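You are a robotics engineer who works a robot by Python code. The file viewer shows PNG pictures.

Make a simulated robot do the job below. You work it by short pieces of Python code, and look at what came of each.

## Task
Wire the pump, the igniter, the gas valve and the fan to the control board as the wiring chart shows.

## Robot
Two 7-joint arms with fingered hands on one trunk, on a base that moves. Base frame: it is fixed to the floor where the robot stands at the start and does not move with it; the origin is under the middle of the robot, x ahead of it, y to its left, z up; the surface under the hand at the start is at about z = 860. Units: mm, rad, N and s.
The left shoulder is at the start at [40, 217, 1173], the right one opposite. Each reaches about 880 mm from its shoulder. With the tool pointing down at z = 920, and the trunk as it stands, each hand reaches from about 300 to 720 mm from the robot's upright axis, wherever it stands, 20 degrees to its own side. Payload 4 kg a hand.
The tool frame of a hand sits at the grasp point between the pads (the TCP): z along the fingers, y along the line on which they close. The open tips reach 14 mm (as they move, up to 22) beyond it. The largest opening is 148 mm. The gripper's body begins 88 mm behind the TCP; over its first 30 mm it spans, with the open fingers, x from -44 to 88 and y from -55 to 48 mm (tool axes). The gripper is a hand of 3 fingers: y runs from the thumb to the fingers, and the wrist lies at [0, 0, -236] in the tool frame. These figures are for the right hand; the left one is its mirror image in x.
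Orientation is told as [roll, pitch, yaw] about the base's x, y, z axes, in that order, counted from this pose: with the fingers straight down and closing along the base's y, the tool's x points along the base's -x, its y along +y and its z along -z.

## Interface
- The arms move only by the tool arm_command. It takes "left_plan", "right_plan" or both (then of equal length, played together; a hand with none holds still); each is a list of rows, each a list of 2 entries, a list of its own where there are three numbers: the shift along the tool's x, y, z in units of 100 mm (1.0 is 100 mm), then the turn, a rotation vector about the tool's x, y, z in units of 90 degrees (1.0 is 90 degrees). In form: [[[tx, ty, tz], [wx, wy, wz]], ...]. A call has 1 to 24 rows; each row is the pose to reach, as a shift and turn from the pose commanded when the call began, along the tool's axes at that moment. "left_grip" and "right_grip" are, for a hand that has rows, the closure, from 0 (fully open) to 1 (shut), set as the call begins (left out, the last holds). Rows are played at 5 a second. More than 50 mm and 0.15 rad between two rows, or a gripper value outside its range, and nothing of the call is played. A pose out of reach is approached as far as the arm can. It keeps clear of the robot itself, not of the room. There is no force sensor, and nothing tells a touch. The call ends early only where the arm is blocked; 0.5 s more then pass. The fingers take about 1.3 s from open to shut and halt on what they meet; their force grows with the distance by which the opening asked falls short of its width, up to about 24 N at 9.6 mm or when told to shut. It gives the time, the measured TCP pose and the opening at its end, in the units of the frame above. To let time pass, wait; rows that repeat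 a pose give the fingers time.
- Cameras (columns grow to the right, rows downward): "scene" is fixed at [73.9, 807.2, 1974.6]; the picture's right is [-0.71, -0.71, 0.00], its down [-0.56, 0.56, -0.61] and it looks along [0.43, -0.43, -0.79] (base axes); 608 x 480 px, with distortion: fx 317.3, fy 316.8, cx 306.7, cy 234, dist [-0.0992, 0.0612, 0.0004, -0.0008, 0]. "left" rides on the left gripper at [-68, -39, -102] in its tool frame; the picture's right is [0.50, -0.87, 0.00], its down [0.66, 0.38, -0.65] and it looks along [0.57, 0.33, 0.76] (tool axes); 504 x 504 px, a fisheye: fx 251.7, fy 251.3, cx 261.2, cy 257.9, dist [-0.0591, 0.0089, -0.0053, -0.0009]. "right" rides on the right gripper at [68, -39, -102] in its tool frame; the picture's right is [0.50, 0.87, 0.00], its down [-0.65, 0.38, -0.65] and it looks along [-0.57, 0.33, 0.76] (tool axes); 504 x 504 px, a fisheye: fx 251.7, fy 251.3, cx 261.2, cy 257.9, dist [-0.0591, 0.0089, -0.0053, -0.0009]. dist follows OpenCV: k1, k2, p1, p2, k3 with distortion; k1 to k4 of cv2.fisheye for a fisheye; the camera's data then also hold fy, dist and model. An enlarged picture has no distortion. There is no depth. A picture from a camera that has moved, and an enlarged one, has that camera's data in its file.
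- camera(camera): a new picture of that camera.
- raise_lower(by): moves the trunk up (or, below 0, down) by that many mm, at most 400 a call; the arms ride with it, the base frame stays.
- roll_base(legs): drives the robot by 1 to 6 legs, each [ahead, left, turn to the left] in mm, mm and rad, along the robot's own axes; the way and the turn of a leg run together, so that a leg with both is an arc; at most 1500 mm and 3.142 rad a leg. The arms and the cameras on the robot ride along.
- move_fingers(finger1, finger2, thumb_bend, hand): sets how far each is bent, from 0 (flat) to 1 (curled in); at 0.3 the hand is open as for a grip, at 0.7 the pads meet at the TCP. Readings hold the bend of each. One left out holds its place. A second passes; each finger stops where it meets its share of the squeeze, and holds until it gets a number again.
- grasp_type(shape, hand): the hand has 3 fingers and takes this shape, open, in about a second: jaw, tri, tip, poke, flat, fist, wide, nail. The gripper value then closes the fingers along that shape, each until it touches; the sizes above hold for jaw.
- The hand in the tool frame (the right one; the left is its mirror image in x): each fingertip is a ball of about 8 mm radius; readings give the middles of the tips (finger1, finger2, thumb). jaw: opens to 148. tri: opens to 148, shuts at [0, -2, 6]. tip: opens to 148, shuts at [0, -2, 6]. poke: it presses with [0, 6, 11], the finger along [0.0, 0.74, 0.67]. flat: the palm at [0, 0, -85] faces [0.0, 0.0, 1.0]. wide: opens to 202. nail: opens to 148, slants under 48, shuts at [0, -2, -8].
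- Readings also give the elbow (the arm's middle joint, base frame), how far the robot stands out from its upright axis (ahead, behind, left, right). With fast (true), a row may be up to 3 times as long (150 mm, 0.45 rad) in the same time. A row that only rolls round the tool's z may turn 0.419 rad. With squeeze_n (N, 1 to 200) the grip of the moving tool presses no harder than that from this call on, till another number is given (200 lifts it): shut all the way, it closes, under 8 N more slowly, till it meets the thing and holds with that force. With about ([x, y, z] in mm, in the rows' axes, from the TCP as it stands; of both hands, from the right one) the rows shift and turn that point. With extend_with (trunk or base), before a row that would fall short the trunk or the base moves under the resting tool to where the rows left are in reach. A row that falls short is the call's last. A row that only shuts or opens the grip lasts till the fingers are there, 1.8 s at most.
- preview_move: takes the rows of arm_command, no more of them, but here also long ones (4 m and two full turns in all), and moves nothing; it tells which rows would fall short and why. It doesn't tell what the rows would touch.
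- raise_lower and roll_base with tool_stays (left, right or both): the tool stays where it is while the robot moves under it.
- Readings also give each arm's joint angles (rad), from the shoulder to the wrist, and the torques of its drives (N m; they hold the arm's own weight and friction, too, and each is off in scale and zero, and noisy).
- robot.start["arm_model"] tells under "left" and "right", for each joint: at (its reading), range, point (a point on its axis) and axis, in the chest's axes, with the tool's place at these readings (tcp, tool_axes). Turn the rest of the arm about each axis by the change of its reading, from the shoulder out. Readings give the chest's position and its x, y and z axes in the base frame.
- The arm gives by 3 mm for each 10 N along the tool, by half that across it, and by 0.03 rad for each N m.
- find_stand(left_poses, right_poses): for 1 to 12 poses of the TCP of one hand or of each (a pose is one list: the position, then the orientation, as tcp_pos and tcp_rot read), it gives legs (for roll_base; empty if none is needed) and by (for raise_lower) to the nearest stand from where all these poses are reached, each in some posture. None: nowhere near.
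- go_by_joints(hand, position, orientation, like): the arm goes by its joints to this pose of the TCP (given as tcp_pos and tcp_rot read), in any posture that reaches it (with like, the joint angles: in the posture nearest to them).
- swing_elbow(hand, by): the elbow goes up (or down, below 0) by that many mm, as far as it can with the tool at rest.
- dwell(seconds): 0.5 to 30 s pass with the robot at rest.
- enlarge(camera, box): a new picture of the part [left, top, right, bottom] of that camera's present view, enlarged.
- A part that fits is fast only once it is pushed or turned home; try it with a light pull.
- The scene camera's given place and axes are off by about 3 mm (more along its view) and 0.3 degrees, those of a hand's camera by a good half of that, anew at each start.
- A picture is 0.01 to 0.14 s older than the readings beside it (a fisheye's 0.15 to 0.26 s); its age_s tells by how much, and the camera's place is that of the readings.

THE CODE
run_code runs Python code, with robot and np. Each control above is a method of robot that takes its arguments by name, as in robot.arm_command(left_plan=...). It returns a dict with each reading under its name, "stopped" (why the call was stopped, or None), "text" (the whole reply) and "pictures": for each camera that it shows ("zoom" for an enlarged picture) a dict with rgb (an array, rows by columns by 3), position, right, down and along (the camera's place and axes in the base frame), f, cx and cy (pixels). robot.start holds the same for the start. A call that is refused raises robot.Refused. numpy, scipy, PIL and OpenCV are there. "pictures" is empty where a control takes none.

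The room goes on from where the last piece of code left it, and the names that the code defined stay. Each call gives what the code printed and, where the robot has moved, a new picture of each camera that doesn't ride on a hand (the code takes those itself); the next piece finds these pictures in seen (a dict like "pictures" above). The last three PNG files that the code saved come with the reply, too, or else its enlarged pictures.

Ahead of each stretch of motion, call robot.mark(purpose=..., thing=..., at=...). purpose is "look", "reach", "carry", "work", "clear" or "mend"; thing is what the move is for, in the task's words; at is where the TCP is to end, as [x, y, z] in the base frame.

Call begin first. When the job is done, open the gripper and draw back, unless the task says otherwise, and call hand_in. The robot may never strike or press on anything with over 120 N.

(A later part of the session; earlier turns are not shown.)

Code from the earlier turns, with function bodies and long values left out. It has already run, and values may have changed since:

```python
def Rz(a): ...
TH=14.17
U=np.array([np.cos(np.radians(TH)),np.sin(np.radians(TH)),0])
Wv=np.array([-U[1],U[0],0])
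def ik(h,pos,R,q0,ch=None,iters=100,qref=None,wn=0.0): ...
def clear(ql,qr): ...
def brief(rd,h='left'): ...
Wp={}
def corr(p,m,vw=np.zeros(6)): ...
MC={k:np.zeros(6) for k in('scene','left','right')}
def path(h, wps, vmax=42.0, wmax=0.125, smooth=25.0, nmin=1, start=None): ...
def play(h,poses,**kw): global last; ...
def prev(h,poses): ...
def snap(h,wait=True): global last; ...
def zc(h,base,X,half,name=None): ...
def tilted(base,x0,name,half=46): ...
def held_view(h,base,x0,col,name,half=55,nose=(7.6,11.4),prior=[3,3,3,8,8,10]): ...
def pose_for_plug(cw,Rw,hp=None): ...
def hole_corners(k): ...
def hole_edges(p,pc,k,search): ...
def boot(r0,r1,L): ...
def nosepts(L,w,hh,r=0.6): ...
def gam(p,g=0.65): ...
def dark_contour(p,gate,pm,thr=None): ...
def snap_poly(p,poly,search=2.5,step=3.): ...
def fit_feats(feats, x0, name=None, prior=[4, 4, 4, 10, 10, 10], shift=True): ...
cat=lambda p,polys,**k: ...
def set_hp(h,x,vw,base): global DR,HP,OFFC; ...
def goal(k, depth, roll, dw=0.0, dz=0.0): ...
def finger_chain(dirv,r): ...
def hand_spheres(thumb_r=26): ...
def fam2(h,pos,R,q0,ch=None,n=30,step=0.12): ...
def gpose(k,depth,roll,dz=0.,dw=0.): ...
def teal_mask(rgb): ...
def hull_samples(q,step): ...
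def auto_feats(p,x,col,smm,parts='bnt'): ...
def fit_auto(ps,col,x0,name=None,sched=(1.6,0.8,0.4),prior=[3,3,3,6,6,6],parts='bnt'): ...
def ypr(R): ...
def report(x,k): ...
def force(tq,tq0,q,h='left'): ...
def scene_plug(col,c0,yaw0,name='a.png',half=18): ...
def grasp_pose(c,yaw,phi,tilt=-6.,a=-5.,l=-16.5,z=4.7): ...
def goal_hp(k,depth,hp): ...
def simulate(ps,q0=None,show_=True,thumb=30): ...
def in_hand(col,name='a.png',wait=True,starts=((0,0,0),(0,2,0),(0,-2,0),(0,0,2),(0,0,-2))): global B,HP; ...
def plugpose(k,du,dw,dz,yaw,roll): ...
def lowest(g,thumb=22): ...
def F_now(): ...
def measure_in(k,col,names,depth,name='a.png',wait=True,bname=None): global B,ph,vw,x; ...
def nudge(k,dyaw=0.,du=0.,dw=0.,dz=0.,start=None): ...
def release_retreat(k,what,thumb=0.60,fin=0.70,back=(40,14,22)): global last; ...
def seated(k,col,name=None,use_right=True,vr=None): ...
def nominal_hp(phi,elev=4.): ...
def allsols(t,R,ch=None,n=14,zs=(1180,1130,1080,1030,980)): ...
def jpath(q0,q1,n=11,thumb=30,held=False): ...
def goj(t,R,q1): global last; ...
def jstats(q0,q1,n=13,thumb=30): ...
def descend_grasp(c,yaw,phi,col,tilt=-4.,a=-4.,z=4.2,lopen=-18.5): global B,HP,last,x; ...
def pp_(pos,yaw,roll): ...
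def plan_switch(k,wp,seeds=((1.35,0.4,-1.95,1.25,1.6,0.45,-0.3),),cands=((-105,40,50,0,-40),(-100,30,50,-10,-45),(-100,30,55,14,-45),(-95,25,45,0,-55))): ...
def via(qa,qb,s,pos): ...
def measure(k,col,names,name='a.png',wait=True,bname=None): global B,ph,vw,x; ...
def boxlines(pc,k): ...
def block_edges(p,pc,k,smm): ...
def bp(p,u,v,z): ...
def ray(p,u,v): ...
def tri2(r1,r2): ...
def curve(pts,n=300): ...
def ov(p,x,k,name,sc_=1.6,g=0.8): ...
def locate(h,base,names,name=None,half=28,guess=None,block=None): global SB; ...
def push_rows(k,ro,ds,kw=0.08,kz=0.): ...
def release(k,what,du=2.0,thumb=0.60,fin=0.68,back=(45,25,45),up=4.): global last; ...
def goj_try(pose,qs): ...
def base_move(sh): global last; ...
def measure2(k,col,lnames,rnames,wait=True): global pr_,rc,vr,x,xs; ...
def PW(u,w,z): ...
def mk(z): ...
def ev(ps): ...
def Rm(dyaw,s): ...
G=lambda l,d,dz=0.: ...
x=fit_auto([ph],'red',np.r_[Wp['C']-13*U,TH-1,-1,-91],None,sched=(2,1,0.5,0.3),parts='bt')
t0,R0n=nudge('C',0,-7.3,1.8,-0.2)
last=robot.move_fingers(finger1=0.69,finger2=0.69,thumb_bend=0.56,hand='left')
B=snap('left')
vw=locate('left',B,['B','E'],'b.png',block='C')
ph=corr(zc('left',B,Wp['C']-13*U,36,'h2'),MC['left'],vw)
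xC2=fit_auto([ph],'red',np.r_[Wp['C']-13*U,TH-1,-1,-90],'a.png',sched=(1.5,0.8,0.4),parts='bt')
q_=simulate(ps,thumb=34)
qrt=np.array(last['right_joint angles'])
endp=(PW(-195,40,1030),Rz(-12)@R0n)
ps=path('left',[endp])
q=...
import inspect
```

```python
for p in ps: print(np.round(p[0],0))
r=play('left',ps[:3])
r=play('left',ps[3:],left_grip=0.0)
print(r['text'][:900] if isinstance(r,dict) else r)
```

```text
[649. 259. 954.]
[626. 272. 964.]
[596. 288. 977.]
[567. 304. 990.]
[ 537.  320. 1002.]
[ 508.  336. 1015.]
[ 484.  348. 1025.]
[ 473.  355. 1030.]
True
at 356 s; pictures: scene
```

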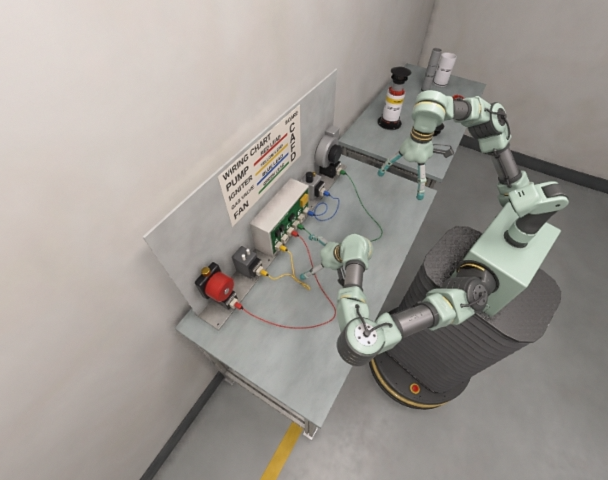

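```python
rc=robot.camera(camera='right')['pictures']['right']
vr=locate('right',rc,['B','E'],half=20)
for k,col in [('A','yellow'),('IGN','yellow'),('F','blue'),('GAS','blue'),('D','green'),('FAN','green'),('C','red')]:
    try:
        print(k, seated(k,col,vr=vr))
    except Exception as e:
        print(k,'err',e)
from PIL import Image
z1=robot.enlarge(camera='scene',box=[190,95,400,340])['pictures']['zoom']['rgb']
Image.fromarray(z1).save('a.png')
z2=robot.enlarge(camera='scene',box=[240,170,340,270])['pictures']['zoom']['rgb']
Image.fromarray(z2).save('b.png')
z3=robot.enlarge(camera='scene',box=[195,235,285,325])['pictures']['zoom']['rgb']
Image.fromarray(z3).save('c.png')
```

```text
locate [-1.98  0.61  0.97  0.24  0.24  1.45] sd [1.01 1.01 0.88 1.35 1.65 1.23] {'B': 48, 'E': 48} block 0 med 0.25
A depth,yaw,pitch,w,z [10.01 -0.4   0.39 -0.05  0.03] sd [0.07 0.34 0.59 0.09 0.14]
A [[[ 43  82  52]
  [ 43  83  53]
  [ 42  85  54]
  ...
  [197 197 185]
  [197 198 185]
  [197 198 185]]

 [[ 43  84  53]
  [ 44  85  54]
  [ 45  88  56]
  ...
  [197 198 185]
  [197 198 185]
  [197 198 185]]

 [[ 43  86  54]
  [ 45  89  56]
  [ 48  93  59]
  ...
  [198 198 186]
  [197 198 185]
  [197 197 185]]

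 ...

 [[125 119 114]
  [125 119 114]
  [124 118 113]
  ...
  [ 99  93  85]
  [ 97  92  83]
  [ 96  91  82]]

 [[124 118 113]
  [125 119 114]
  [125 119 114]
  ...
  [ 98  93  83]
  [ 96  90  82]
  [ 94  89  80]]

 [[124 118 113]
  [124 118 113]
  [125 120 115]
  ...
  [ 97  92  82]
  [ 95  89  80]
  [ 93  87  79]]]
IGN err need at least one array to concatenate
F depth,yaw,pitch,w,z [10.02  0.4  -0.77 -0.13 -0.11] sd [0.09 0.34 0.61 0.1  0.16]
F [[[130 103  30]
  [130 103  30]
  [130 102  29]
  ...
  [195 195 184]
  [195 195 185]
  [195 195 185]]

 [[130 103  30]
  [130 103  30]
  [130 102  29]
  ...
  [195 195 184]
  [195 195 185]
  [195 195 185]]

 [[129 103  30]
  [129 103  30]
  [130 103  30]
  ...
  [195 195 184]
  [195 195 184]
  [195 195 184]]

 ...

 [[190 181 168]
  [191 182 168]
  [193 184 170]
  ...
  [218 204 181]
  [218 204 181]
  [218 205 182]]

 [[191 183 169]
  [192 184 170]
  [195 186 173]
  ...
  [215 202 179]
  [215 202 179]
  [215 201 178]]

 [[192 184 170]
  [193 185 172]
  [196 187 174]
  ...
  [213 201 178]
  [212 200 177]
  [212 199 176]]]
GAS depth,yaw,pitch,w,z [ 9.79 -0.34 -2.65 -0.07 -0.45] sd [0.1  0.37 0.63 0.1  0.16]
GAS [[[ 43  41  43]
  [ 43  41  43]
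  [ 43  41  43]
  ...
  [187 187 177]
  [186 186 176]
  [186 186 176]]

 [[ 43  41  43]
  [ 43  41  43]
  [ 43  41  43]
  ...
  [187 187 177]
  [186 186 176]
  [186 186 176]]

 [[ 42  41  43]
  [ 42  41  43]
  [ 43  42  44]
  ...
  [186 186 177]
  [186 186 176]
  [186 186 176]]

 ...

 [[135 129 124]
  [136 129 124]
  [136 129 124]
  ...
  [143 137 126]
  [143 137 126]
  [143 137 126]]

 [[137 130 125]
  [137 130 125]
  [137 130 125]
  ...
  [143 136 125]
  [142 136 125]
  [141 136 124]]

 [[137 130 125]
  [137 130 125]
  [137 130 125]
  ...
  [143 136 125]
  [141 135 124]
  [140 134 124]]]
D depth,yaw,pitch,w,z [ 9.98 -0.19 -1.03 -0.02 -0.16] sd [0.09 0.38 0.62 0.11 0.16]
D [[[ 72  69  69]
  [ 67  64  64]
  [ 60  57  57]
  ...
  [184 184 173]
  [183 183 172]
  [183 183 172]]

 [[ 68  65  65]
  [ 64  62  61]
  [ 58  56  55]
  ...
  [183 184 173]
  [183 183 172]
  [183 183 172]]

 [[ 62  60  59]
  [ 60  57  57]
  [ 55  54  52]
  ...
  [183 184 173]
  [182 183 172]
  [182 182 172]]

 ...

 [[ 97  92  84]
  [ 98  92  85]
  [101  94  87]
  ...
  [109 121  94]
  [ 89 106  78]
  [ 77  97  67]]

 [[ 99  94  87]
  [100  94  87]
  [101  94  88]
  ...
  [ 89 106  78]
  [ 74  96  66]
  [ 65  89  59]]

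 [[100  95  88]
  [101  95  88]
  [101  95  88]
  ...
  [ 77  96  67]
  [ 65  89  59]
  [ 58  84  54]]]
FAN err need at least one array to concatenate
C depth,yaw,pitch,w,z [ 9.88 -0.98  0.35  0.11 -0.02] sd [0.08 0.38 0.65 0.1  0.16]
C [[[ 45  89  57]
  [ 45  89  57]
  [ 45  89  58]
  ...
  [181 181 171]
  [182 182 172]
  [182 182 172]]

 [[ 45  89  57]
  [ 45  89  57]
  [ 45  89  58]
  ...
  [182 181 171]
  [182 182 172]
  [182 182 172]]

 [[ 44  89  57]
  [ 45  89  57]
  [ 46  90  58]
  ...
  [183 182 172]
  [183 182 172]
  [183 182 172]]

 ...

 [[104  98  92]
  [105  98  93]
  [106 100  94]
  ...
  [ 35  71  42]
  [ 35  71  42]
  [ 35  72  42]]

 [[106  99  93]
  [106 100  94]
  [106 100  94]
  ...
  [ 36  73  44]
  [ 36  73  43]
  [ 36  72  43]]

 [[107 100  94]
  [107 100  94]
  [106 100  94]
  ...
  [ 36  74  44]
  [ 36  74  43]
  [ 36  73  43]]]
at 356 s; pictures: a.png, b.png, c.png
```

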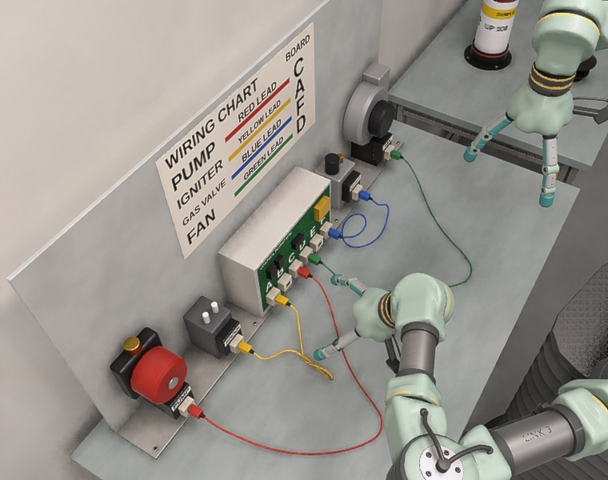

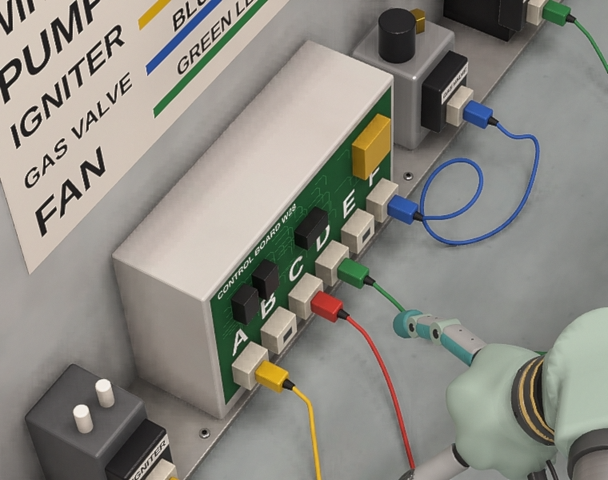

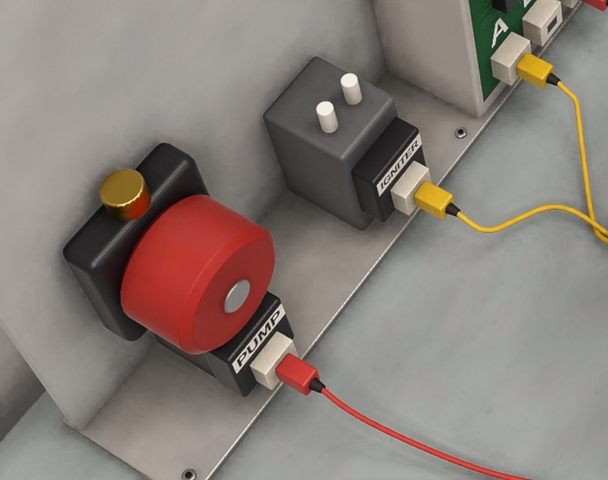

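```python
z1=robot.enlarge(camera='scene',box=[300,150,360,210])['pictures']['zoom']['rgb']
Image.fromarray(z1).save('a.png')
lc=robot.camera(camera='left')['pictures']['left']
Image.fromarray(lc['rgb']).save('b.png')
Image.fromarray(rc['rgb']).save('c.png')
print(last['text'][:1500] if isinstance(last,dict) else last)
```

```text
time_s: 355.8
left_tcp_pos: [473.2, 354.5, 1028.7]
left_tcp_rot: [0.008, 0.616, -3.015]
left_opening: 147.1
left_shape: jaw
left_bend: [0.29, 0.3, 0.3]
left_fingertips: [[-71.2, 40.9, 5.3], [70.7, 40.3, 5.9], [-0.3, -83.0, 5.5]]
left_joint angles: [2.21, 1.25, -2.135, 2.285, -2.389, 1.45, 2.375]
left_joint torques: [10.89, -7.54, 6.75, -1.39, -0.44, -0.25, -0.17]
left_elbow: [154.7, 548.4, 1241.9]
right_tcp_pos: [369.9, 67.9, 1306.1]
right_tcp_rot: [-0.001, 0.002, 0.003]
right_opening: 147.9
right_shape: jaw
right_bend: [0.3, 0.3, 0.3]
right_fingertips: [[70.6, 41.1, 5.5], [-71.5, 40.4, 5.9], [-0.3, -82.0, 6.3]]
right_joint angles: [2.409, -0.037, -1.564, 1.134, -1.672, 2.379, 1.977]
right_joint torques: [12.88, 5.43, 4.8, -3.93, 0.06, -0.05, 0.04]
right_elbow: [275.4, -177.6, 1442.0]
left joints allow a turn about the tool's z of: [5.411, -0.698]
trunk travel left (down, up): [-341.0, 164.0]
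robot x, y, heading: [-2.6, -8.9, 0.003]
stands out: [560.0, 276.0, 631.0, 276.0]
chest position: [-3.6, -3.9, 1170.8]
chest axes: [[1.0, 0.0027, -0.0036], [-0.0027, 1.0, -0.0022], [0.0036, 0.0022, 1.0]]
at 356 s; pictures: a.png, b.png, c.png
```

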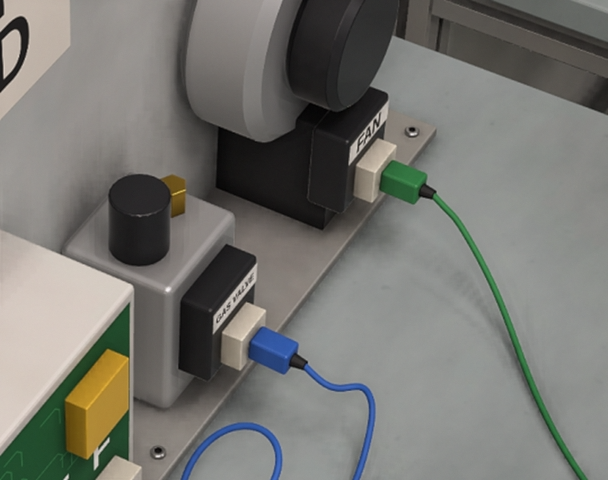

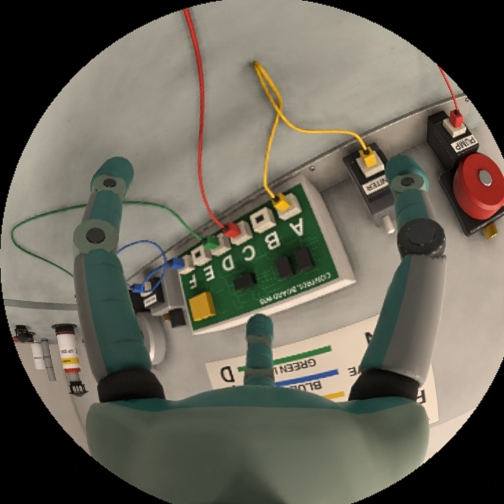

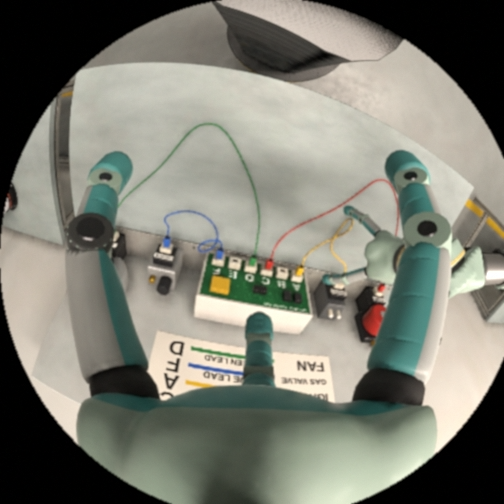

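Request:
hand_in()

```text
Handed in.
```

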